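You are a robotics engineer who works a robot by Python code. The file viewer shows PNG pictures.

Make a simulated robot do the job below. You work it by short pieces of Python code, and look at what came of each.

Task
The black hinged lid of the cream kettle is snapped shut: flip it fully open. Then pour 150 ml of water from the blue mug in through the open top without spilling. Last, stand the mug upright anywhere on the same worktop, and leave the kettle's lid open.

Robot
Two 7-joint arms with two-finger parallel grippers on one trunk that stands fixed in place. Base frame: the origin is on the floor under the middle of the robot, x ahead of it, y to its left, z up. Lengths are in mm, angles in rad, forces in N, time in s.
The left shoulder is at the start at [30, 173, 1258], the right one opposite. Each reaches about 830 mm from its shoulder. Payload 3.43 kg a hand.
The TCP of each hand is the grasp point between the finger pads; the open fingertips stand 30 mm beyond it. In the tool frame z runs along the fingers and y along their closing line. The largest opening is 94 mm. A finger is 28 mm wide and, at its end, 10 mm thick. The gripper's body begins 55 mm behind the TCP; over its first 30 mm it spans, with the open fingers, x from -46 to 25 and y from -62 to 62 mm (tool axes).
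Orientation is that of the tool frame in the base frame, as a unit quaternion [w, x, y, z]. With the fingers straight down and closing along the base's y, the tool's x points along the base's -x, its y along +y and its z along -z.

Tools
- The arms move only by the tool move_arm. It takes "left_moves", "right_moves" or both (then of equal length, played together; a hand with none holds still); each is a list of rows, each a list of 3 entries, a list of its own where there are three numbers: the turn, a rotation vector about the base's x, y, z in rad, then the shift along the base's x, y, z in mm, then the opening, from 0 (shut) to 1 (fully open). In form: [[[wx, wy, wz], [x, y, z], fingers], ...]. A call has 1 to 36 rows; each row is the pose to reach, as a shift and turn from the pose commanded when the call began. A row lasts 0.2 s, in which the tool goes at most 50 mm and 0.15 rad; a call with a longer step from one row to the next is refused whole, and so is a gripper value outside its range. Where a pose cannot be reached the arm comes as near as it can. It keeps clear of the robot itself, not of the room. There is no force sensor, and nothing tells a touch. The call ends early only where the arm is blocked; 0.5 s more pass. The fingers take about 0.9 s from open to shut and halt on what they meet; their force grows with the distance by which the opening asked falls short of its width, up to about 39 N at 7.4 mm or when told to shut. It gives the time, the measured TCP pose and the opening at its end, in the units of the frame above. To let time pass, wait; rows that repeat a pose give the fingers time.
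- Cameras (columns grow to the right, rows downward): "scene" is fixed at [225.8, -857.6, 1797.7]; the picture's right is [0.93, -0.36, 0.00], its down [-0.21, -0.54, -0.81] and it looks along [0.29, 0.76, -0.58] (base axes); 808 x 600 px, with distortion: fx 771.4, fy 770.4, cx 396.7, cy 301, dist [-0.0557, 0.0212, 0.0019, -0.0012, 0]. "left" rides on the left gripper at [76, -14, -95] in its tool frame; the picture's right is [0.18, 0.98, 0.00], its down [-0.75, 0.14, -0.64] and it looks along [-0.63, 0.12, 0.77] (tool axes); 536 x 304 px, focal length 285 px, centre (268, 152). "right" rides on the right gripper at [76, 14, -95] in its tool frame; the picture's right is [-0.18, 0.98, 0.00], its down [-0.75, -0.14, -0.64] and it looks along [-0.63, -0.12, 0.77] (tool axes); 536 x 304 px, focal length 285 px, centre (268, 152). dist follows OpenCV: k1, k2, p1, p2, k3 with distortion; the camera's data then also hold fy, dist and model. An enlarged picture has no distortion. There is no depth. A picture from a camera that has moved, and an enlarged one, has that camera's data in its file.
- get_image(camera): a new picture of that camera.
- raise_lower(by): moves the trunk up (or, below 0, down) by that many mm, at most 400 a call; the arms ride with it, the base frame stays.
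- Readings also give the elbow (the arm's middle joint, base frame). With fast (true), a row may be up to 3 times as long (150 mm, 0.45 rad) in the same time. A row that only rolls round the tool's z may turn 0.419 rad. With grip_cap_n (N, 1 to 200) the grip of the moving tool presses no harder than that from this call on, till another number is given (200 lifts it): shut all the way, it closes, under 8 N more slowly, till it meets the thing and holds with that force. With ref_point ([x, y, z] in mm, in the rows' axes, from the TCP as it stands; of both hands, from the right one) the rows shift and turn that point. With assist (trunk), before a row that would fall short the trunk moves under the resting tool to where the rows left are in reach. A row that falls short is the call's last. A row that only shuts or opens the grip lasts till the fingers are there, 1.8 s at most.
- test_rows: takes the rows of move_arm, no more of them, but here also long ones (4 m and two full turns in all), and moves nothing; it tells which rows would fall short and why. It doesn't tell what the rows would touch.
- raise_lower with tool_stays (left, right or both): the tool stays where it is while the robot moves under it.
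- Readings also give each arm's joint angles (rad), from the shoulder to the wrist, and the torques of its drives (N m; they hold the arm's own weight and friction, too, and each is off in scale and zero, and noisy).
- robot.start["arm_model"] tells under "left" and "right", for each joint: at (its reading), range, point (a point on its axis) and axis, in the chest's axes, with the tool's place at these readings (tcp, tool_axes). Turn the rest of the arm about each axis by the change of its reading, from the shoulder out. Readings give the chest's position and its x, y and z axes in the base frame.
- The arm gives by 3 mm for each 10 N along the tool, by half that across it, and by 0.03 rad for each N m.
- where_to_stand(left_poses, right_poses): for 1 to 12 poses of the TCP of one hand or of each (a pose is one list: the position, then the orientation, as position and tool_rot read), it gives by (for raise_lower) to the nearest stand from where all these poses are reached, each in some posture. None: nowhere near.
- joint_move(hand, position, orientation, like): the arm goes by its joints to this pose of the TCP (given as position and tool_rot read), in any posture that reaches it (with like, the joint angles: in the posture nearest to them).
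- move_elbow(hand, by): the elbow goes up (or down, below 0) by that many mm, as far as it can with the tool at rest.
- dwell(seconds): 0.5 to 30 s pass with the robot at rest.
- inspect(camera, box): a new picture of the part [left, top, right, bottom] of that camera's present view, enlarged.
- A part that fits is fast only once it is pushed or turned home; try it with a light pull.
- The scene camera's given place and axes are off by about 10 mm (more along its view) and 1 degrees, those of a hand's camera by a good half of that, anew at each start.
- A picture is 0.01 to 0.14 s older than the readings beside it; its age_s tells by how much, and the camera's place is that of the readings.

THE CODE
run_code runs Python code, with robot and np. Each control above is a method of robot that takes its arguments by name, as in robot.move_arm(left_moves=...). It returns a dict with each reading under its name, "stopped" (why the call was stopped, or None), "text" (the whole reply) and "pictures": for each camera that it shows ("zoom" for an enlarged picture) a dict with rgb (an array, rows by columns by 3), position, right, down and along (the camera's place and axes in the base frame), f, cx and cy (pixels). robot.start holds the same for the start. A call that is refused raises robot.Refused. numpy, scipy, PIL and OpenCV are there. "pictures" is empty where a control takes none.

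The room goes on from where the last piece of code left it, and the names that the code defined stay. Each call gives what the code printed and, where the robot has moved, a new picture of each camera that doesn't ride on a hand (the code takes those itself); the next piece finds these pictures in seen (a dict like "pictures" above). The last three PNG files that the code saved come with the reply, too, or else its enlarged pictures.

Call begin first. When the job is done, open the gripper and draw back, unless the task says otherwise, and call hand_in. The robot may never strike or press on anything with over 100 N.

Request:
begin()

```text
The code runs in /workdir/runs/start0.
clock: 0.0
left_position: [376.9, 205.6, 1439.6]
left_tool_rot: [0.0, 0.0, 1.0, 0.001]
left_grip_width: 93.9
left_joint angles: [-0.297, 0.099, -0.012, 1.403, -0.339, 1.731, 0.246]
left_joint torques: [-2.41, -6.49, 2.37, -5.4, -0.04, 0.04, -0.01]
left_elbow: [95.8, 268.3, 1562.7]
right_position: [410.9, -126.4, 1426.9]
right_tool_rot: [0.0, 0.0, 1.0, 0.001]
right_grip_width: 94.2
right_joint angles: [-0.902, 0.314, -0.658, 1.314, -0.148, 1.667, 0.253]
right_joint torques: [-2.84, -4.7, 0.28, -4.95, 0.01, -0.07, 0.02]
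right_elbow: [124.4, -196.1, 1568.2]
trunk travel left (down, up): [-375.0, 35.0]
chest position: [-0.4, 0.2, 1258.2]
chest axes: [[1.0, 0.0, 0.0], [0.0, 1.0, 0.0], [0.0, 0.0, 1.0]]
at 0 s; pictures: scene
```

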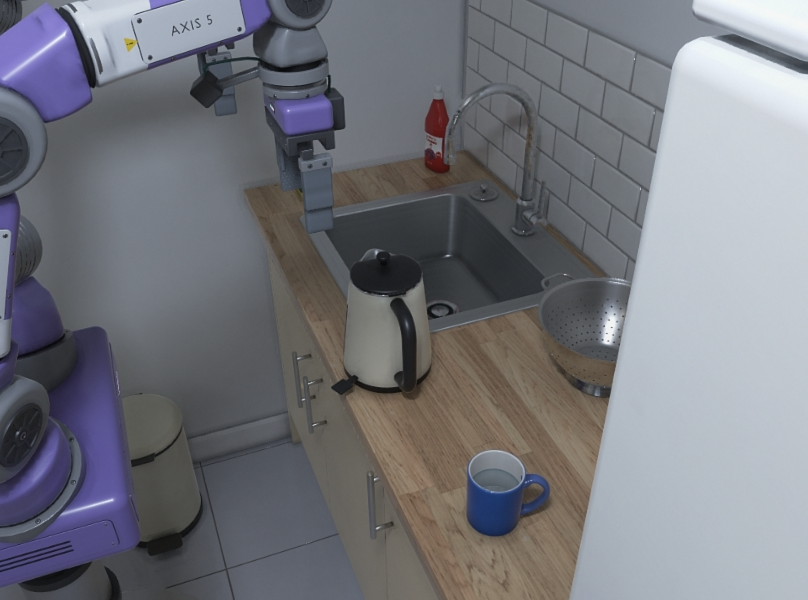

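```python
import json
from PIL import Image
print(robot.start.keys())
print(robot.start['arm_model'])
print({k:v for k,v in robot.start['pictures']['scene'].items() if k!='rgb'})
def save(p,name): Image.fromarray(np.asarray(p['rgb']).astype('uint8')).save(name)
r=robot.inspect(camera='scene',box=[310,220,470,410]); save(r['pictures']['zoom'],'a.png'); print(r['text']); Z1=r['pictures']['zoom']
print({k:v for k,v in Z1.items() if k!='rgb'})
L=robot.get_image(camera='left')['pictures']['left']; R=robot.get_image(camera='right')['pictures']['right']
save(L,'l.png'); save(R,'r.png')
```

```text
dict_keys(['stopped', 'text', 'clock', 'left_position', 'left_tool_rot', 'left_grip_width', 'left_joint angles', 'left_joint torques', 'left_elbow', 'right_position', 'right_tool_rot', 'right_grip_width', 'right_joint angles', 'right_joint torques', 'right_elbow', 'trunk travel left (down, up)', 'chest position', 'chest axes', 'pictures', 'arm_model'])
{'left': {'at': [-0.29583, 0.09948, -0.01134, 1.40324, -0.33877, 1.73154, 0.24557], 'range': [[-2.25147, 2.25147], [-1.46608, 2.05949], [-2.56563, 2.56563], [0.03491, 2.56563], [-2.86234, 2.86234], [-2.00713, 2.00713], [-3.00197, 3.00197]], 'point': [[30.0, 119.2, -148.5], [30.0, 173.4, 0.0], [39.2, 203.8, 91.4], [94.5, 264.2, 304.7], [183.4, 254.1, 352.9], [377.1, 205.5, 385.3], [377.1, 205.5, 315.3]], 'axis': [[0.0, 0.3429, 0.9394], [0.2916, 0.8985, -0.328], [-0.0949, -0.314, -0.9447], [0.2808, 0.902, -0.328], [-0.9575, 0.2399, -0.16], [0.243, 0.97, 0.0], [0.0, 0.0, 1.0]], 'slides': [False, False, False, False, False, False, False], 'tcp': [377.1, 205.5, 180.3], 'tool_axes': [[-1.0, 0.0, 0.0], [0.0, 1.0, 0.0], [0.0, 0.0, -1.0]]}, 'right': {'at': [-0.90321, 0.31381, -0.65712, 1.31406, -0.14905, 1.66696, 0.25307], 'range': [[-2.25147,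 2.25147], [-1.46608, 2.05949], [-2.56563, 2.56563], [0.03491, 2.56563], [-2.86234, 2.86234], [-2.00713, 2.00713], [-3.00197, 3.00197]], 'point': [[30.0, -119.2, -148.5], [30.0, -173.4, 0.0], [48.5, -183.0, 94.5], [125.2, -195.1, 309.3], [215.0, -177.2, 353.5], [410.0, -126.7, 373.0], [410.0, -126.7, 303.0]], 'axis': [[0.0, 0.3429, -0.9394], [-0.7853, 0.5816, 0.2123], [0.1911, -0.0984, 0.9766], [-0.2621, 0.9537, 0.1474], [0.9635, 0.2498, 0.0967], [-0.2509, 0.968, -0.0004], [0.0008, -0.0002, -1.0]], 'slides': [False, False, False, False, False, False, False], 'tcp': [410.1, -126.7, 168.0], 'tool_axes': [[-1.0, -0.0005, -0.0008], [-0.0005, 1.0, -0.0002], [0.0008, -0.0002, -1.0]]}}
{'position': array([ 225.8, -857.6, 1797.7]), 'right': array([ 0.9328, -0.3604,  0.    ]), 'down': array([-0.2102, -0.5442, -0.8122]), 'along': array([ 0.2927,  0.7576, -0.5834]), 'f': 771.4, 'cx': 396.7, 'cy': 301.0, 'fy': 770.4, 'dist': array([-0.0557,  0.0212,  0.0019, -0.0012,  0.    ]), 'model': 'radial', 'age_s': 0.068}
3.16 times; it has an f, cx and cy of its own
{'position': array([ 225.8, -857.6, 1797.7]), 'right': array([ 0.9328, -0.3604,  0.    ]), 'down': array([-0.2102, -0.5442, -0.8122]), 'along': array([ 0.2927,  0.7576, -0.5834]), 'f': 2440.6, 'cx': 425.1, 'cy': 257.0, 'age_s': 0.068}
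at 0 s; pictures: a.png, l.png, r.png
```

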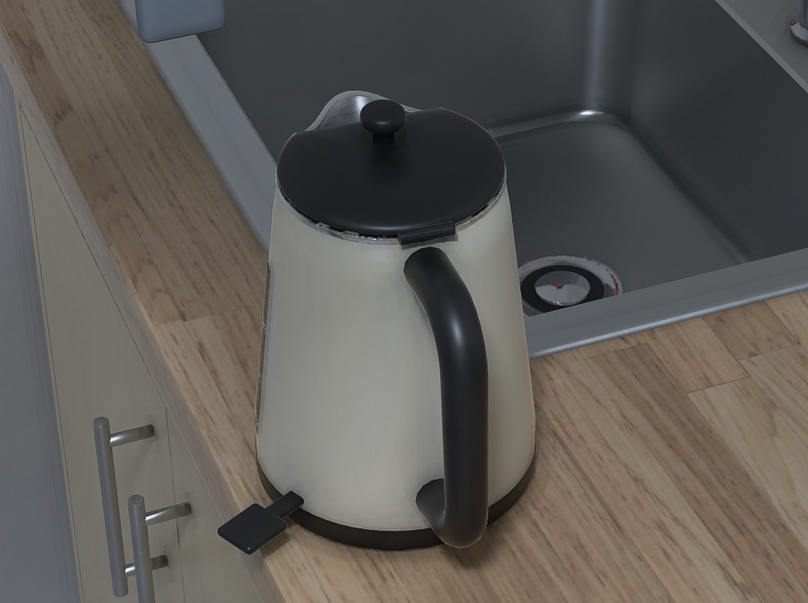

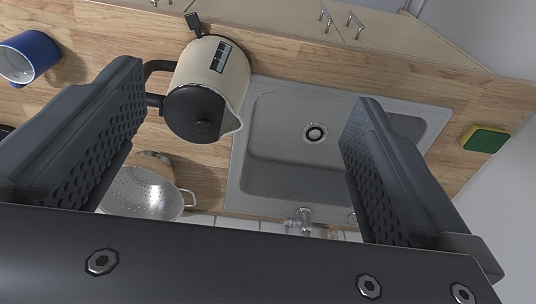

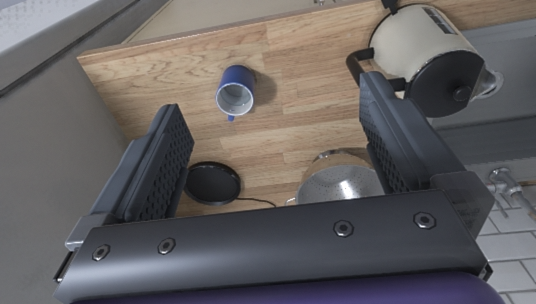

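```python
import cv2
def meta(p): return {k:(np.round(v,4).tolist() if isinstance(v,np.ndarray) else v) for k,v in p.items() if k!='rgb'}
print(meta(L)); print(meta(R))
ZL=robot.inspect(camera='left',box=[125,5,285,155])['pictures']['zoom']; save(ZL,'a.png'); print(meta(ZL))
ZR=robot.inspect(camera='right',box=[340,0,520,130])['pictures']['zoom']; save(ZR,'b.png'); print(meta(ZR))
Z2=robot.inspect(camera='scene',box=[440,435,580,545])['pictures']['zoom']; save(Z2,'c.png'); print(meta(Z2))
```

```text
{'position': [300.4, 190.9, 1535.0], 'right': [-0.185, 0.9827, -0.0003], 'down': [0.7535, 0.1421, 0.642], 'along': [0.6309, 0.1185, -0.7667], 'f': 285.0, 'cx': 268.0, 'cy': 152.0, 'age_s': 0.023}
{'position': [332.5, -113.5, 1520.8], 'right': [0.1844, 0.9829, 0.0006], 'down': [0.753, -0.1417, 0.6424], 'along': [0.6315, -0.1181, -0.7663], 'f': 285.0, 'cx': 268.0, 'cy': 152.0, 'age_s': 0.044}
{'position': [300.4, 190.9, 1535.0], 'right': [-0.185, 0.9827, -0.0003], 'down': [0.7535, 0.1421, 0.642], 'along': [0.6309, 0.1185, -0.7667], 'f': 577.6, 'cx': 395.7, 'cy': 297.9, 'age_s': 0.023}
{'position': [332.5, -113.5, 1520.8], 'right': [0.1844, 0.9829, 0.0006], 'down': [0.753, -0.1417, 0.6424], 'along': [0.6315, -0.1181, -0.7663], 'f': 666.5, 'cx': -90.7, 'cy': 355.4, 'age_s': 0.044}
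{'position': [225.8, -857.6, 1797.7], 'right': [0.9328, -0.3604, 0.0], 'down': [-0.2102, -0.5442, -0.8122], 'along': [0.2927, 0.7576, -0.5834], 'f': 4165.4, 'cx': -212.4, 'cy': -725.5, 'age_s': 0.068}
at 0 s; pictures: a.png, b.png, c.png
```

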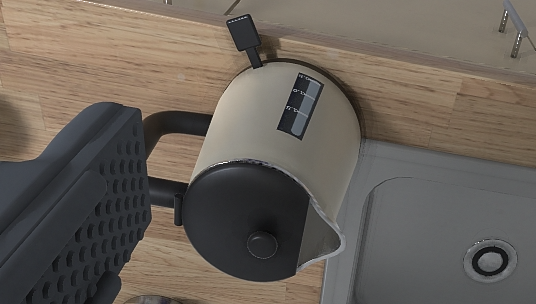

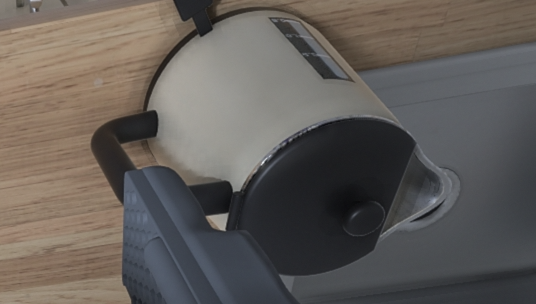

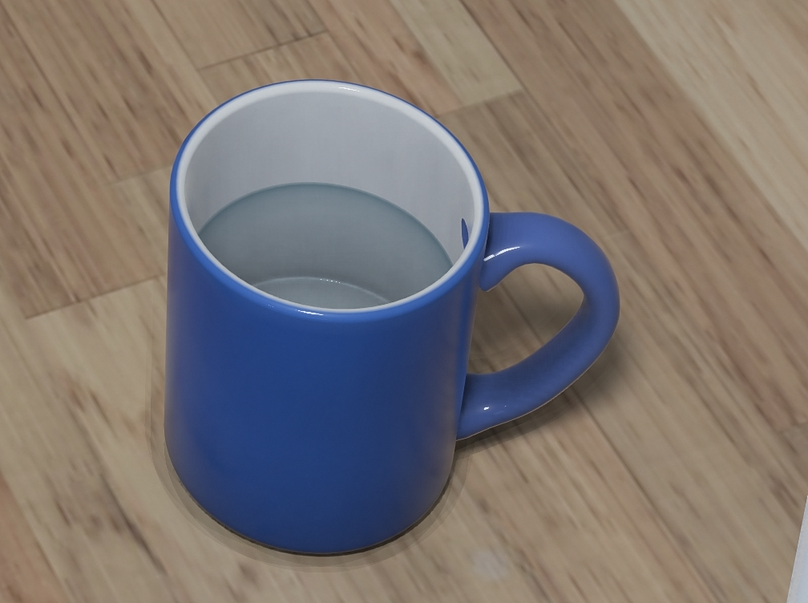

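```python
from scipy.spatial.transform import Rotation as Rot
from scipy.optimize import least_squares
np.set_printoptions(precision=3,suppress=True,linewidth=160)
def axes(p): return np.array([p['right'],p['down'],p['along']],float)
def ray(p,u,v):
    if 'dist' in p and p.get('dist') is not None:
        K=np.array([[p['f'],0,p['cx']],[0,p.get('fy',p['f']),p['cy']],[0,0,1]])
        x,y=cv2.undistortPoints(np.array([[[u,v]]],float),K,np.array(p['dist']))[0,0]
    else: x,y=(u-p['cx'])/p['f'],(v-p['cy'])/p['f']
    d=np.array([x,y,1.])@axes(p); return np.array(p['position'],float),d/np.linalg.norm(d)
def proj(p,P):
    P=np.atleast_2d(np.array(P,float)); c=(P-np.array(p['position']))@axes(p).T
    if 'dist' in p and p.get('dist') is not None:
        K=np.array([[p['f'],0,p['cx']],[0,p.get('fy',p['f']),p['cy']],[0,0,1]])
        return cv2.projectPoints(c,np.zeros(3),np.zeros(3),K,np.array(p['dist']))[0][:,0]
    return np.c_[c[:,0]/c[:,2]*p['f']+p['cx'],c[:,1]/c[:,2]*p['f']+p['cy']]
def tri(*obs):
    A=np.zeros((3,3));b=np.zeros(3);rs=[ray(*o) for o in obs]
    for o,d in rs:
        M=np.eye(3)-np.outer(d,d);A+=M;b+=M@o
    P=np.linalg.solve(A,b)
    return P,[round(float(np.linalg.norm(np.cross(P-o,d))),1) for o,d in rs]
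def onz(p,u,v,z):
    o,d=ray(p,u,v); return o+d*(z-o[2])/d[2]
print('knob',tri((Z1,382,112),(ZL,262,245),(ZR,366,219)), tri((ZL,262,245),(ZR,366,219)))
print('lever',tri((Z1,252,526),(ZL,243,32)))
print('hinge-x end',tri((Z1,400,238),(ZL,178,194),(ZR,236,193)))
print('hinge+x end',tri((Z1,455,229),(ZL,178,225)))
print('spout',tri((Z1,347,93),(ZL,343,243),(ZR,447,192)))
print('mug',tri((Z2,329,196),(R,235,98),(L,14,64)))
print('drain',tri((Z1,561,286),(ZL,490,261)))
```

```text
knob (array([ 588.131,  133.024, 1136.952]), [5.6, 3.2, 3.2]) (array([ 587.367,  132.928, 1142.66 ]), [0.4, 0.4])
lever (array([488.548,  73.514, 931.586]), [0.9, 0.9])
hinge-x end (array([ 569.235,   59.478, 1111.128]), [4.9, 2.7, 3.8])
hinge+x end (array([ 598.273,   56.023, 1110.003]), [4.7, 4.7])
spout (array([ 593.461,  199.041, 1109.337]), [6.6, 2.7, 4.2])
mug (array([ 606.746, -240.67 , 1005.47 ]), [3.5, 8.2, 6.3])
drain (array([844.234, 457.631, 733.284]), [3.8, 3.8])
at 0 s; pictures: none, as the robot has not moved
```

```python
S=dict(robot.start)
def upd(r):
    for k,v in r.items():
        if k not in('pictures',): S[k]=v
    return r
def q2R(q): return Rot.from_quat([q[1],q[2],q[3],q[0]])
def R2q(R):
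    x,y,z,w=R.as_quat(); return [float(w),float(x),float(y),float(z)]
def pose(h): return np.array(S[h+'_position'],float),q2R(S[h+'_tool_rot'])
CMD={h:pose(h) for h in('left','right')}
G={'left':1.0,'right':1.0}
def sync(h): CMD[h]=pose(h)
def mk(zdir,xhint):
    z=np.array(zdir,float);z/=np.linalg.norm(z);x=np.array(xhint,float);x-=z*(x@z);x/=np.linalg.norm(x)
    return Rot.from_matrix(np.c_[x,np.cross(z,x),z])
def rows_from(h,poses,g=None):
    p0,R0=CMD[h]; out=[]
    for i,(p,R_) in enumerate(poses):
        gg=G[h] if g is None else (g[i] if hasattr(g,'__len__') else g)
        out.append([(R_*R0.inv()).as_rotvec().tolist(),(np.array(p)-p0).tolist(),float(gg)])
    return out
def line(a,b,step=35,astep=0.11,smooth=True):
    (p0,R0),(p1,R1)=a,b; p1=np.array(p1,float); w=(R1*R0.inv()).as_rotvec()
    k=1.5 if smooth else 1
    n=max(1,int(np.ceil(k*max(np.linalg.norm(p1-p0)/step,np.linalg.norm(w)/astep))))
    ts=np.arange(1,n+1)/n
    if smooth: ts=ts*ts*(3-2*ts)
    return [(p0+(p1-p0)*t,Rot.from_rotvec(w*t)*R0) for t in ts]
def play(h,poses,g=None,quiet=False,**kw):
    for i in range(0,len(poses),36):
        ch=poses[i:i+36]; gg=g[i:i+36] if hasattr(g,'__len__') else g
        rows=rows_from(h,ch,gg)
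        r=upd(robot.move_arm(**{h+'_moves':rows},**kw))
        G[h]=rows[-1][2]
        p,R_=pose(h); e=np.linalg.norm(p-ch[-1][0]); ea=(R_*ch[-1][1].inv()).magnitude()
        if r['stopped'] or e>12 or ea>0.08:
            print('STOP',r['stopped'],r['text']); sync(h); return False
        CMD[h]=(np.array(ch[-1][0],float),ch[-1][1])
    if not quiet: print(h,'at',p,'err',p-CMD[h][0],'rot err',(R_*CMD[h][1].inv()).as_rotvec(),'w',S[h+'_grip_width'],'q',S[h+'_joint angles'],'elbow',S[h+'_elbow'],'t',S['clock'])
    return True
def goto(h,p,R_=None,g=None,step=45,astep=0.14,**kw):
    if R_ is None: R_=CMD[h][1]
    return play(h,line(CMD[h],(p,R_),step,astep),g,**kw)
def test(h,poses):
    r=robot.test_rows(**{h+'_moves':rows_from(h,poses)}); print(r['text']); return r
def img(c,name=None):
    p=robot.get_image(camera=c)['pictures'][c]
    if name: save(p,name)
    return p
def zoom(c,box,name=None):
    p=robot.inspect(camera=c,box=[int(b) for b in box])['pictures']['zoom']
    if name: save(p,name)
    return p
def zoomat(c,P,halfmm,name=None,base=None):
    b=base or img(c); u,v=proj(b,P)[0]; d=(np.array(P)-b['position'])@b['along']; hh=halfmm*b['f']/d
    H,W=b['rgb'].shape[:2]
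    return zoom(c,[max(0,u-hh),max(0,v-hh),min(W,u+hh),min(H,v+hh)],name)
CAMP={'left':np.array([76,-14,-95.]),'right':np.array([76,14,-95.])}
def camR(h):
    p={'left':L,'right':R}[h]; return q2R(robot.start[h+'_tool_rot']).inv().apply(axes(p))
CAMA={h:camR(h) for h in CAMP}; print(CAMA)
Rdown=mk([0,0,-1],[-1,0,0])
print(robot.where_to_stand(right_poses=[[600,-240,960]+R2q(mk([1,0,-0.3],[0,0,1]))])['text'])
test('right',[(np.array([620,-225,1200.]),Rdown)])
```

```text
{'left': array([[ 0.185,  0.983,  0.002],
       [-0.753,  0.143, -0.642],
       [-0.631,  0.117,  0.767]]), 'right': array([[-0.184,  0.983,  0.001],
       [-0.753, -0.14 , -0.643],
       [-0.631, -0.12 ,  0.766]])}
by: 0.0
every row is in reach
at 0 s; pictures: scene
```

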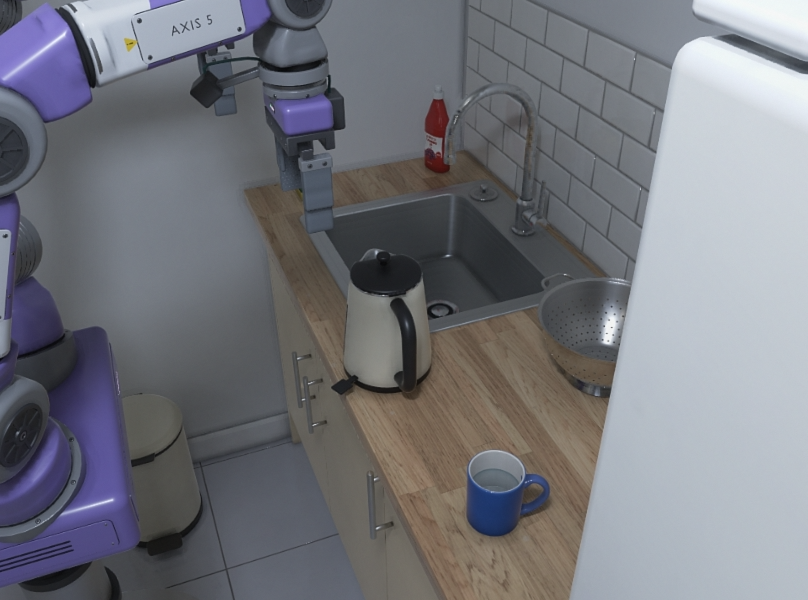

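```python
Sc=robot.start['pictures']['scene']
print('worktop corner',onz(R,77,56,905), 'fridge foot',onz(R,130,140,905))
print('front edge',onz(Sc,443,599,905),onz(Sc,245,189,905),onz(R,300,15,905))
print('mug bottom front',onz(Z2,315,553,905))
print('base',onz(R,212,182,920))
goto('right',[600,-230,1200],Rdown)
M1=img('right','a.png'); M1z=zoomat('right',[607,-240,990],75,'b.png',M1); print(meta(M1z))
```

```text
worktop corner [ 491.778 -570.193  905.   ] fridge foot [ 728.612 -569.791  905.   ]
front edge [ 491.228 -337.577  905.   ] [493.505 886.448 905.   ] [498.753 -78.915 905.   ]
mug bottom front [ 597.044 -273.394  905.   ]
base [ 912.436 -393.909  920.   ]
right at [ 599.8 -230.3 1198. ] err [-0.2 -0.3 -2. ] rot err [0.002 0.    0.   ] w 94.2 q [-0.222, 0.929, -0.555, 0.887, 0.091, 1.361, -0.141] elbow [306.4, -190.1, 1430.7] t 2.6
{'position': [522.9, -216.5, 1292.9], 'right': [0.1843, 0.9829, -0.0006], 'down': [0.7539, -0.141, 0.6418], 'along': [0.6307, -0.1186, -0.7669], 'f': 875.2, 'cx': 292.6, 'cy': 466.7, 'age_s': 0.024}
at 3 s; pictures: scene, a.png, b.png
```

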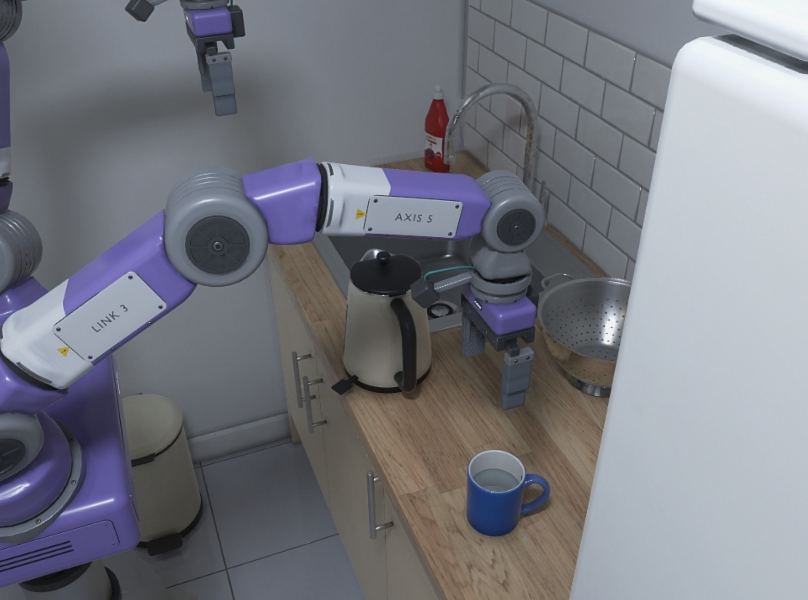

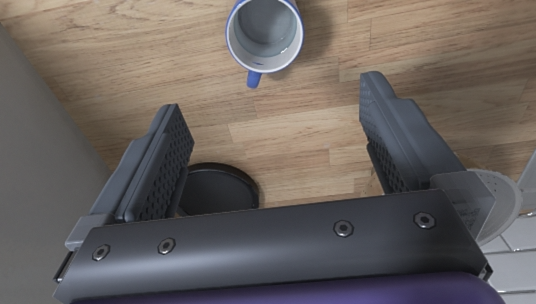

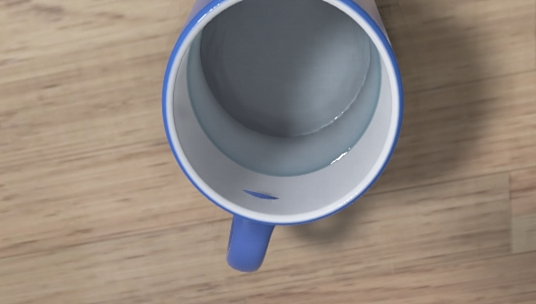

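```python
def Rpitch(p_deg,head_deg=0):
    # pitch: angle of tool z below horizontal; camera (tool x) up/back
    p=np.radians(p_deg);h=np.radians(head_deg);f=np.array([np.cos(h),np.sin(h),0])
    z=f*np.cos(p)+np.array([0,0,-np.sin(p)]); x=-f*(-np.sin(p))*-1*-1+np.array([0,0,np.cos(p)])
    x=f*np.sin(p)+np.array([0,0,np.cos(p)])
    return mk(z,x)
print(Rpitch(90).as_matrix(), Rdown.as_matrix())
```

```text
[[ 1.  0.  0.]
 [ 0. -1.  0.]
 [ 0.  0. -1.]] [[-1.  0.  0.]
 [ 0.  1.  0.]
 [ 0.  0. -1.]]
at 3 s; pictures: none, as the robot has not moved
```

```python
def Rp(p_deg,head_deg=0,roll_deg=0):
    # pitch below horizontal, heading; roll 0 = camera on the lower/robot side, 180 = camera on top
    p=np.radians(p_deg);h=np.radians(head_deg);f=np.array([np.cos(h),np.sin(h),0])
    z=f*np.cos(p)+np.array([0,0,-np.sin(p)]); x=-(f*np.sin(p)+np.array([0,0,np.cos(p)]))
    return mk(z,x)*Rot.from_rotvec([0,0,np.radians(roll_deg)])
MV=[]
mc=np.array([607,-238,995.])
goto('right',[600,-240,1090],Rp(105))
b=img('right'); MV.append(zoomat('right',mc,62,'a.png',b)); save(b,'d.png')
goto('right',[560,-240,1090],Rp(85))
b=img('right'); MV.append(zoomat('right',mc,62,'b.png',b))
goto('right',[545,-240,1085],Rp(65))
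b=img('right'); MV.append(zoomat('right',mc-[0,0,25],80,'c.png',b))
for m in MV: print(meta(m))
```

```text
right at [ 598.2 -238.8 1088.9] err [-1.8  1.2 -1.1] rot err [-0.002  0.001  0.002] w 94.2 q [0.037, 1.403, -0.49, 0.206, 0.105, 1.772, -0.124] elbow [349.4, -207.3, 1269.1] t 4.2
right at [ 559.1 -239.9 1089.2] err [-0.9  0.1 -0.8] rot err [-0.002 -0.003  0.002] w 94.2 q [-0.258, 0.86, -0.583, 1.426, 0.133, 0.808, -0.222] elbow [290.1, -195.1, 1453.8] t 5.6
right at [ 543.7 -239.6 1085. ] err [-1.3  0.4  0. ] rot err [-0.001 -0.003  0.006] w 94.2 q [-0.244, 0.679, -0.504, 1.84, 0.159, 0.199, -0.314] elbow [254.3, -216.0, 1489.9] t 6.9
{'position': [547.0, -225.5, 1200.6], 'right': [0.1756, 0.9833, -0.0479], 'down': [0.8941, -0.139, 0.4258], 'along': [0.4121, -0.1175, -0.9035], 'f': 518.8, 'cx': 248.9, 'cy': 231.2, 'age_s': 0.051}
{'position': [475.0, -227.3, 1176.7], 'right': [0.1814, 0.9833, 0.0157], 'down': [0.6916, -0.1389, 0.7088], 'along': [0.6992, -0.1177, -0.7052], 'f': 541.5, 'cx': 243.3, 'cy': 241.3, 'age_s': 0.051}
{'position': [434.7, -226.5, 1137.9], 'right': [0.1657, 0.9831, 0.0778], 'down': [0.4102, -0.1404, 0.9011], 'along': [0.8968, -0.1173, -0.4265], 'f': 566.3, 'cx': 258.1, 'cy': 302.0, 'age_s': 0.024}
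at 7 s; pictures: scene, d.png, b.png, c.png
```

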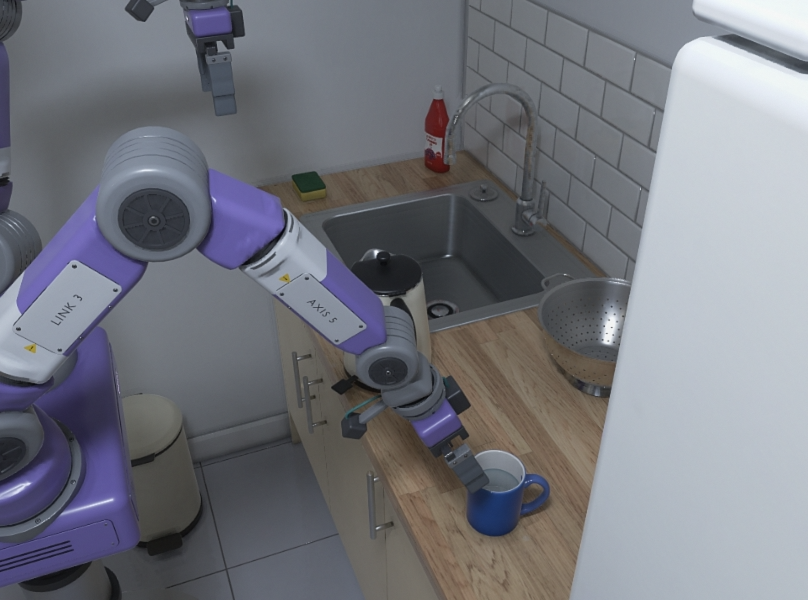

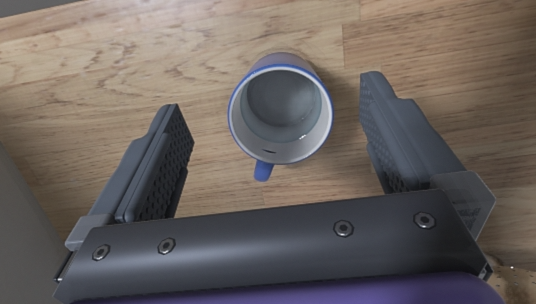

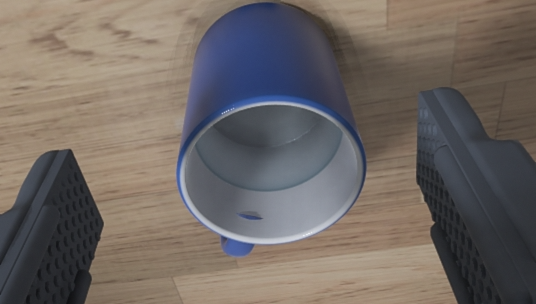

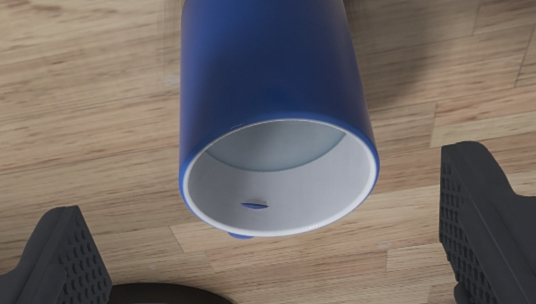

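```python
CV=[M1,b]
for p,R_ in [([560,-240,1130],Rp(75,0,35)),([600,-200,1120],Rp(90,0,-40)),([610,-240,1100],Rp(100)),([600,-200,1130],Rp(85,-60,0)),([590,-150,1180],Rp(85,-90,0))]:
    ok=goto('right',p,R_)
    if not ok: break
    b=img('right'); CV.append(b)
    u,v=proj(b,mc)[0]
    if 30<v<200 and 50<u<480: MV.append(zoomat('right',mc,62,None,b))
def mosaic(ps,name,cols=2):
    ims=[np.asarray(p['rgb'] if isinstance(p,dict) else p).astype('uint8') for p in ps]
    while len(ims)%cols: ims.append(np.zeros_like(ims[0]))
    Image.fromarray(np.vstack([np.hstack(ims[i:i+cols]) for i in range(0,len(ims),cols)])).save(name)
mosaic(CV,'a.png'); mosaic(MV,'b.png')
```

```text
right at [ 560.  -241.1 1129.5] err [ 0.  -1.1 -0.5] rot err [ 0.     0.001 -0.002] w 94.2 q [-0.426, 0.768, -0.77, 1.588, 0.332, 0.648, 0.227] elbow [260.6, -175.0, 1486.8] t 8.8
right at [ 599.5 -200.7 1118.9] err [-0.5 -0.7 -1.1] rot err [-0.001 -0.004 -0.   ] w 94.2 q [-0.211, 0.988, -0.461, 1.045, 0.033, 1.136, -0.763] elbow [311.9, -183.6, 1414.7] t 12.1
right at [ 609.9 -239.5 1100.2] err [-0.1  0.5  0.2] rot err [-0.002 -0.004  0.   ] w 94.2 q [-0.044, 1.271, -0.552, 0.48, 0.152, 1.566, -0.147] elbow [351.9, -200.2, 1318.2] t 13.9
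right at [ 600.  -200.4 1129.1] err [ 0.  -0.4 -0.9] rot err [0.002 0.001 0.002] w 94.2 q [-0.401, 1.044, -0.808, 1.103, 0.286, 1.105, 0.862] elbow [306.5, -139.8, 1418.7] t 16.8
right at [ 588.8 -149.5 1179.5] err [-1.2  0.5 -0.5] rot err [-0.005 -0.001 -0.001] w 94.2 q [-0.545, 1.065, -0.934, 1.03, 0.351, 1.293, 1.447] elbow [293.8, -100.0, 1432.5] t 18.4
at 18 s; pictures: scene, a.png, b.png
```

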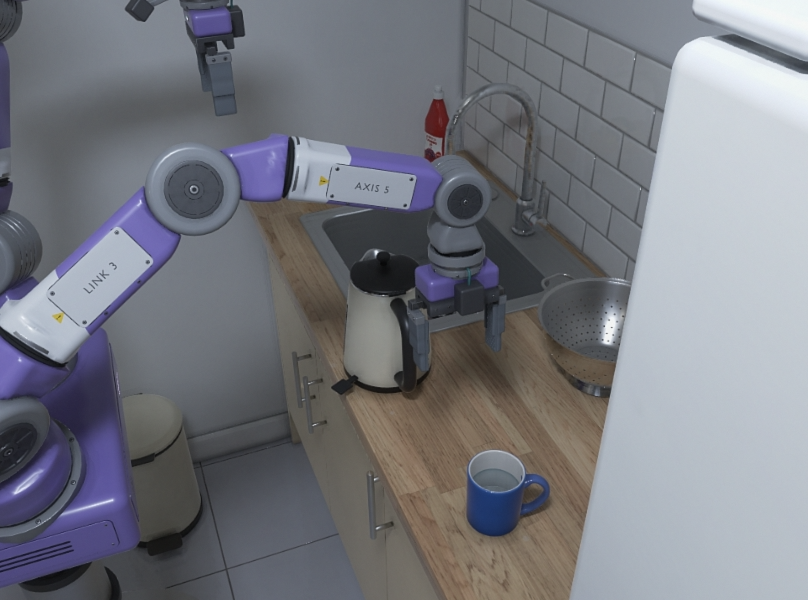

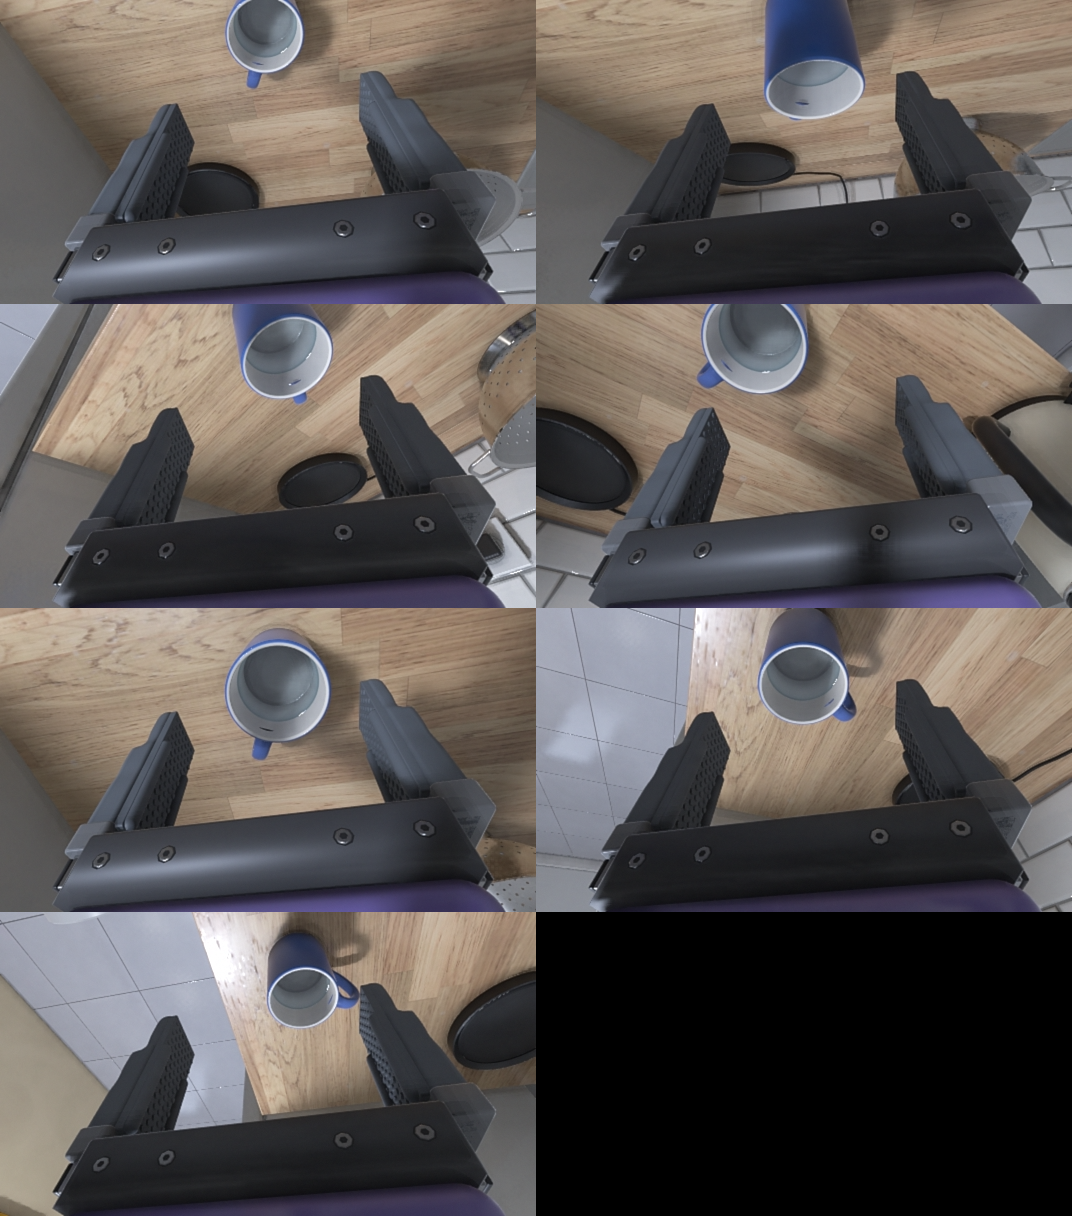

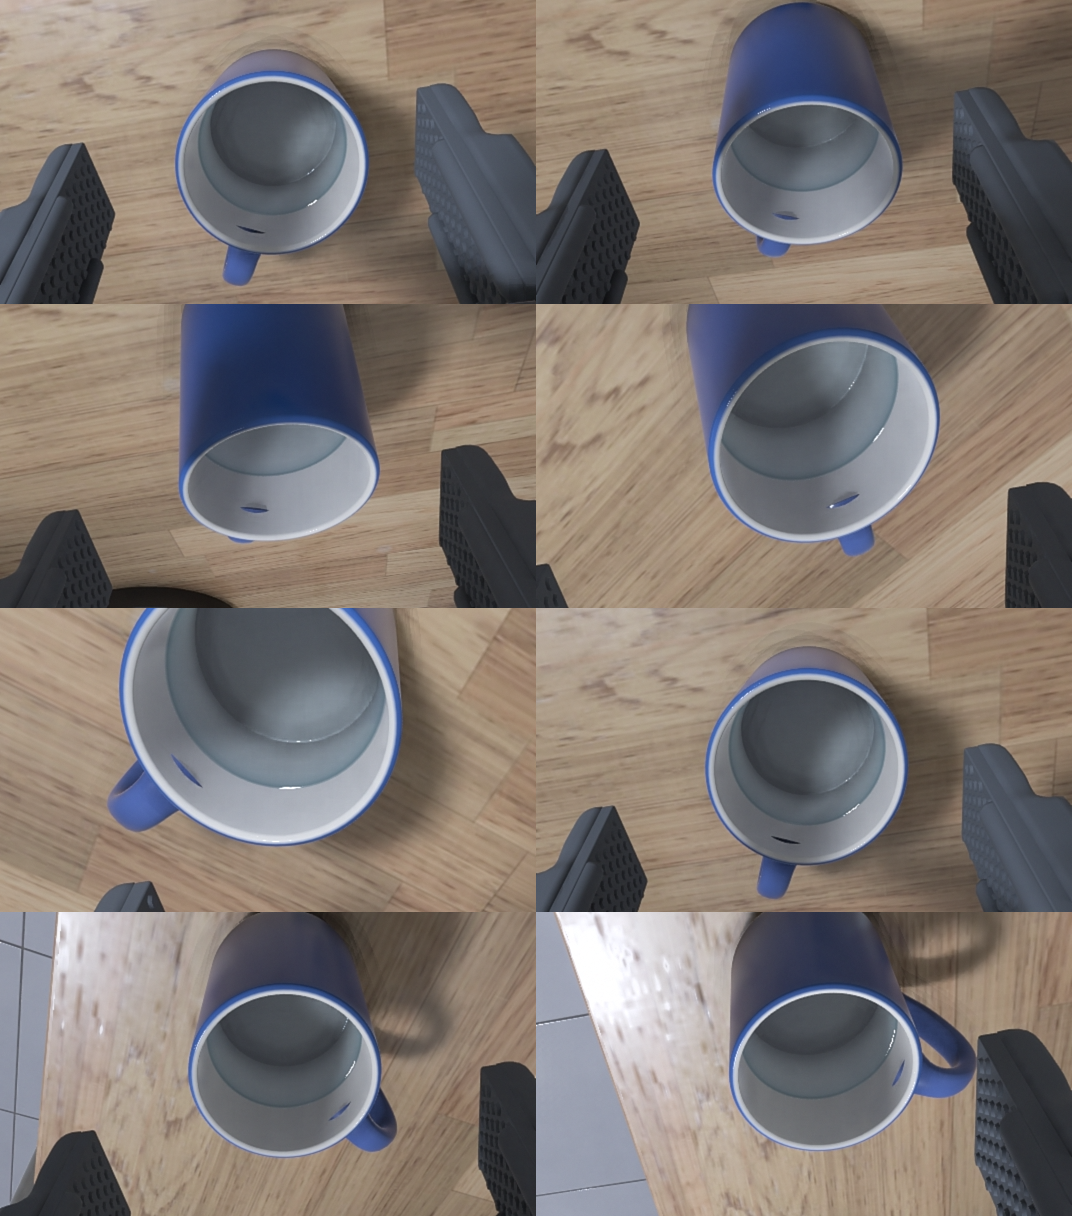

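```python
def corr(p,x):
    # x: 3 shift (camera axes), 3 rotvec (camera axes)
    q=dict(p); A=axes(p); q['position']=np.array(p['position'])+x[:3]@A
    B=Rot.from_rotvec(x[3:6]).as_matrix().T@A
    q['right'],q['down'],q['along']=B; return q
def rays(p,uv):
    uv=np.asarray(uv,float)
    if p.get('dist') is not None:
        K=np.array([[p['f'],0,p['cx']],[0,p.get('fy',p['f']),p['cy']],[0,0,1]])
        xy=cv2.undistortPoints(uv.reshape(-1,1,2),K,np.array(p['dist']))[:,0]
    else: xy=(uv-[p['cx'],p['cy']])/p['f']
    return np.c_[xy,np.ones(len(xy))]@axes(p)
def onzs(p,uv,z):
    d=rays(p,uv);o=np.array(p['position']); return o+d*((z-o[2])/d[:,2])[:,None]
X0,X1,Y0,Y1=490,900,-560,100
def ortho(p,z,res=1.0,box=None):
    x0,x1,y0,y1=box or (X0,X1,Y0,Y1)
    xs=np.arange(x0,x1,res);ys=np.arange(y0,y1,res);XX,YY=np.meshgrid(xs,ys,indexing='ij')
    P=np.c_[XX.ravel(),YY.ravel(),np.full(XX.size,z)]
    uv=proj(p,P).reshape(len(xs),len(ys),2).astype('float32')
    front=((P-p['position'])@p['along']>10).reshape(XX.shape)
    uv[~front]=-5
    return cv2.remap(np.asarray(p['rgb']).astype('uint8'),uv[...,0],uv[...,1],cv2.INTER_CUBIC)
def woodmask(o):
    o=o.astype(int); m=((o[...,0]-o[...,2])>18)&(o[...,0]>70)
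    return cv2.morphologyEx(m.astype('uint8'),cv2.MORPH_OPEN,np.ones((3,3)))
def hp(o):
    g=cv2.cvtColor(o,cv2.COLOR_RGB2GRAY).astype('float32'); g=np.log(g+5)
    return cv2.GaussianBlur(g,(0,0),1.0)-cv2.GaussianBlur(g,(0,0),5)
def matches(views,cviews,z,srch=14,W=18,thr=0.75):
    O=[ortho(p,z) for p in cviews]; Mk=[cv2.erode(woodmask(o),np.ones((2*W+5,2*W+5))) for o in O]; Hh=[hp(o) for o in O]; out=[]
    for i in range(len(O)):
        for j in range(i+1,len(O)):
            a=[];b=[]
            for r in range(W+srch,O[0].shape[0]-W-srch,16):
                for c in range(W+srch,O[0].shape[1]-W-srch,16):
                    if not(Mk[i][r,c] and Mk[j][r,c]): continue
                    T=Hh[i][r-W:r+W+1,c-W:c+W+1]; I=Hh[j][r-W-srch:r+W+srch+1,c-W-srch:c+W+srch+1]
                    s=cv2.matchTemplate(I,T,cv2.TM_CCOEFF_NORMED); _,mx,_,(u,v)=cv2.minMaxLoc(s)
                    if mx<thr or u in(0,2*srch) or v in(0,2*srch): continue
                    cu=2*mx-s[v,u-1]-s[v,u+1]; cv_=2*mx-s[v-1,u]-s[v+1,u]
                    if min(cu,cv_)<0.012: continue
                    du=(s[v,u+1]-s[v,u-1])/(2*cu); dv=(s[v+1,u]-s[v-1,u])/(2*cv_)
                    a.append([X0+r,Y0+c,z]); b.append([X0+r+v+dv-srch,Y0+c+u+du-srch,z])
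            if len(a)>2: out.append((i,j,proj(cviews[i],a),proj(cviews[j],b)))
    return out
VV=[R]+CV+MV+[M1z]
def posekey(p): return tuple(np.round(p['position'],0))
keys=sorted(set(posekey(p) for p in VV)); kid=[keys.index(posekey(p)) for p in VV]; print(len(keys),len(VV))
sig=np.array([0.5]*3+[0.002]*3)
def build(x): return [corr(corr(p,x[:6]),x[7+6*k:13+6*k]*sig) for p,k in zip(VV,kid)]
x=np.r_[np.zeros(6),905,np.zeros(6*len(keys))]
for it in range(2):
    Ms=matches(VV,build(x),x[6],srch=14 if it==0 else 5)
    def res(x):
        C=build(x); r=[x[:3]/5,x[3:6]/0.01,x[7:]]
        for i,j,a,b in Ms: r.append(((onzs(C[i],a,x[6])-onzs(C[j],b,x[6]))[:,:2]).ravel()/1.0)
        return np.concatenate(r)
    s=least_squares(res,x,loss='soft_l1',x_scale=np.r_[1,1,1,.002,.002,.002,1,np.ones(6*len(keys))],max_nfev=25); x=s.x
    print(sum(len(m[2]) for m in Ms),x[:3],x[3:6]*1000,x[6],np.median(np.abs(s.fun)),np.abs(x[7:]).max())
cov=np.linalg.inv(s.jac.T@s.jac); print(np.sqrt(np.diag(cov))[:7])
XR=x[:6].copy(); ZT=x[6]; CVV=build(x)
```

```text
10 17
3208 [ 0.313  0.517 -7.116] [-8.065 -1.493 -5.377] 911.2229110892865 0.13191421771770706 9.399919179398994
3648 [ 0.214  0.323 -6.997] [-8.333 -1.552 -5.85 ] 911.1004016360444 0.11827160876094922 9.538417185704342
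[0.558 0.935 1.368 0.001 0.002 0.002 1.353]
at 18 s; pictures: none, as the robot has not moved
```

```python
for k,kk in enumerate(keys): print(kk,x[7+6*k:13+6*k], sum(len(m[2]) for m in Ms if k in(kid[m[0]],kid[m[1]])))
from scipy.ndimage import map_coordinates, gaussian_filter
def circ(c,r,z,n=120):
    t=np.linspace(0,2*np.pi,n,endpoint=False); return np.c_[c[0]+r*np.cos(t),c[1]+r*np.sin(t),np.full(n,z)]
MC=CVV[1+len(CV):1+len(CV)+len(MV)]
def overlay(p,curves,sc=2):
    im=cv2.resize(np.asarray(p['rgb']).astype('uint8'),None,fx=sc,fy=sc,interpolation=cv2.INTER_CUBIC)
    for C,col in curves:
        for u,v in proj(p,C):
            if abs(u)<5000 and abs(v)<5000: cv2.circle(im,(int(round((u+.5)*sc-.5)),int(round((v+.5)*sc-.5))),1,col,-1)
    return im
# blue/white boundary on rim: find by radial search from rough guess
guess=[(272,163),(271,171),(281,177),(289,133),(262,96),(271,160),(284,159),(287,155)]
print(tri(*[(p,u,v) for p,(u,v) in zip(MC,guess)]))
def samp(im,uv): return np.stack([map_coordinates(im[...,k].astype(float),[uv[:,1],uv[:,0]],order=1,cval=np.nan) for k in range(3)],1)
c0=tri(*[(p,u,v) for p,(u,v) in zip(MC,guess)])[0]
mosaic([overlay(p,[(circ(c0,38,c0[2],60),(255,0,0))],1) for p in MC],'a.png')
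```

```text
(np.float64(332.0), np.float64(-114.0), np.float64(1521.0)) [-0.591  0.179  9.538 -0.36   0.229 -0.338] 1165
(np.float64(435.0), np.float64(-226.0), np.float64(1138.0)) [-0.068 -0.002  0.466 -0.034 -0.092 -0.765] 1129
(np.float64(475.0), np.float64(-227.0), np.float64(1177.0)) [ 0.567 -0.765 -0.505  0.665 -0.193 -0.288] 174
(np.float64(482.0), np.float64(-185.0), np.float64(1206.0)) [-1.167 -0.435  0.22  -0.448 -0.011  0.512] 852
(np.float64(523.0), np.float64(-216.0), np.float64(1293.0)) [-0.29  -0.325 -0.033 -0.03   0.123 -0.086] 1195
(np.float64(531.0), np.float64(-241.0), np.float64(1213.0)) [ 0.334  1.963 -1.917  0.703 -0.449  0.273] 607
(np.float64(547.0), np.float64(-226.0), np.float64(1201.0)) [-0.27   0.361  0.228 -0.492 -0.606  0.267] 24
(np.float64(550.0), np.float64(-227.0), np.float64(1206.0)) [ 0.953 -0.099 -2.206  0.189  0.29   0.147] 655
(np.float64(569.0), np.float64(-121.0), np.float64(1217.0)) [ 0.629  0.092  0.819 -0.354  0.44   0.338] 722
(np.float64(604.0), np.float64(-66.0), np.float64(1266.0)) [-0.155 -0.075 -0.301  0.149  0.175 -0.262] 621
(array([ 612.269, -237.739, 1000.866]), [0.8, 0.3, 1.7, 1.1, 2.9, 0.7, 0.9, 1.1])
at 18 s; pictures: a.png
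```

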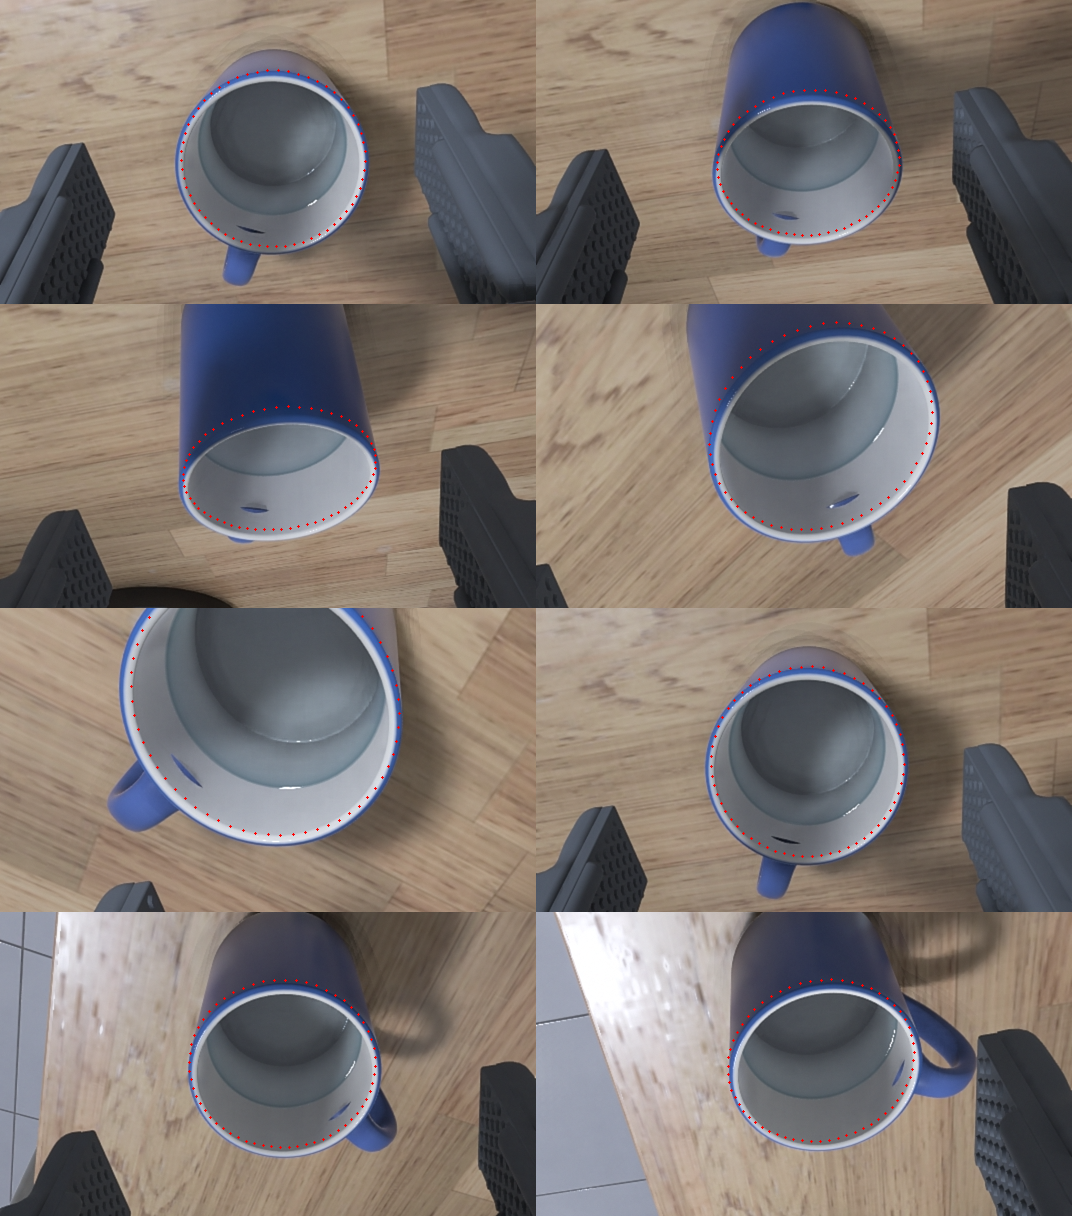

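```python
def edge_search(p,C,Nrm,feat,rng=8,sign=1,minv=3):
    uv=proj(p,C); n=proj(p,C+Nrm*0.5)-uv; n/=np.linalg.norm(n,axis=1)[:,None]
    s=np.arange(-rng,rng+.01,0.25); out=[];idx=[]
    F=gaussian_filter(feat(np.asarray(p['rgb']).astype(float)),0.7)
    for k in range(len(C)):
        q=uv[k]+s[:,None]*n[k]; f=map_coordinates(F,[q[:,1],q[:,0]],order=1,cval=np.nan)
        if np.isnan(f).any(): continue
        g=sign*gaussian_filter(np.gradient(f,s),2); m=np.argmax(g)
        if g[m]<minv or m in(0,len(s)-1): continue
        out.append(q[m]); idx.append(k)
    return np.array(out),np.array(idx)
blue=lambda im:(im[...,2]-im[...,0])/(im.sum(2)+30)*300
rimpts=[]
for p in MC:
    C=circ([613,-238],38,1006,72); Nn=(C-[613,-238,1006])/38
    e,i=edge_search(p,C,Nn,blue,9,1,4); rimpts.append(e)
nv=len(keys); off=1+len(CV)
def build(x):
    out=[]
    for p,k in zip(VV,kid):
        q=corr(corr(p,x[:6]),x[12+6*k:18+6*k]*sig); q['f']=p['f']*(1+x[11]); out.append(q)
    return out
def res2(x):
    C=build(x); r=[x[:3]/4,x[3:6]/0.008,x[12:],[x[11]/FS]]
    for i,j,a,b in Ms:
        r.append((proj(C[j],onzs(C[i],a,x[6]))-b).ravel()*285/C[j]['f']/1.0)
        r.append((proj(C[i],onzs(C[j],b,x[6]))-a).ravel()*285/C[i]['f']/1.0)
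    for k,e in enumerate(rimpts):
        P=onzs(C[off+k],e,x[9]); r.append((np.linalg.norm(P[:,:2]-x[7:9],axis=1)-x[10])/0.4)
    return np.concatenate(r)
for FS in(0.02,1e-5):
    x2=np.r_[XR,ZT,613,-238,1006,38,0,np.zeros(6*nv)]
    s=least_squares(res2,x2,loss='cauchy',x_scale=np.r_[1,1,1,.002,.002,.002,1,1,1,1,1,.002,np.ones(6*nv)],max_nfev=40); x2=s.x
    print(FS,s.cost,x2[:3],x2[3:6]*1000,x2[6:11],x2[11]); print(x2[12:].reshape(-1,6))
    if FS>0.01: x2f=x2.copy()
```

```text
0.02 402.59605993884514 [ -0.226   1.979 -10.015] [-8.588 -1.345 -4.449] [ 910.571  613.943 -238.793 1006.698   38.139] 0.0016632481906053934
[[-0.305  0.219  0.354 -0.698  0.524 -0.354]
 [-0.089 -1.046  1.692 -0.233 -0.264 -1.008]
 [ 1.334 -1.683 -0.269  0.608 -0.789 -0.368]
 [-0.314 -0.224  0.473 -0.335 -0.061  0.506]
 [-0.467 -0.029 -1.559 -0.532  0.124 -0.056]
 [-0.013  1.207 -1.937  0.201 -0.579  0.064]
 [ 0.009  0.445  0.579 -0.175 -0.898  1.327]
 [ 0.943 -0.672 -1.894  0.03   0.171  0.112]
 [ 1.608  0.678  0.233  0.316  0.789  0.3  ]
 [-0.488  0.162 -2.871  0.875  0.885 -0.263]]
1e-05 403.954434531401 [-0.173  2.016 -9.783] [-8.952 -1.369 -4.518] [ 910.469  614.05  -238.791 1006.758   38.166] 1.639449161812196e-07
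[[-0.243  0.109  0.353 -0.725  0.573 -0.375]
 [-0.125 -1.031  1.717 -0.228 -0.268 -1.039]
 [ 1.305 -1.605 -0.208  0.682 -0.822 -0.397]
 [-0.291 -0.306  0.508 -0.423 -0.033  0.53 ]
 [-0.401  0.043 -1.617 -0.624  0.089 -0.106]
 [-0.044  1.384 -1.917  0.262 -0.607 -0.038]
 [-0.024  0.471  0.514 -0.185 -0.934  1.321]
 [ 0.9   -0.605 -1.93   0.026  0.161  0.078]
 [ 1.527  0.684  0.155  0.356  0.946  0.41 ]
 [-0.521  0.261 -3.136  1.04   0.912 -0.119]]
at 18 s; pictures: none, as the robot has not moved
```

```python
XR=x2[:6].copy(); ZT=x2[6]; CVV=build(x2); MC=CVV[off:off+len(MV)]; MUG=x2[7:9].copy(); ZR_=x2[9]
def unwrap(p,c,r,z0,z1,res=0.25,n=720):
    t=np.linspace(-np.pi,np.pi,n,endpoint=False); zs=np.arange(z1,z0,-res); T,Z=np.meshgrid(t,zs)
    uv=proj(p,np.c_[c[0]+r*np.cos(T.ravel()),c[1]+r*np.sin(T.ravel()),Z.ravel()]).reshape(*T.shape,2).astype('float32')
    return cv2.remap(np.asarray(p['rgb']).astype('uint8'),uv[...,0],uv[...,1],cv2.INTER_CUBIC)
U=[]
for p in MC:
    u=unwrap(p,MUG,36,900,1010,0.4,540)
    for z in range(900,1011,10):
        r_=int((1010-z)/0.4); cv2.line(u,(0,r_),(8,r_),(255,0,0)); cv2.putText(u,str(z),(10,r_+4),0,0.35,(255,255,0))
    U.append(u)
mosaic(U,'a.png')
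Image.fromarray(np.hstack([cv2.resize(ortho(MC[k],1006.7,0.2,(MUG[0]-45,MUG[0]+45,MUG[1]-45,MUG[1]+45)),None,fx=1,fy=1) for k in(0,5)])).save('b.png')
```

```text
at 18 s; pictures: a.png, b.png
```

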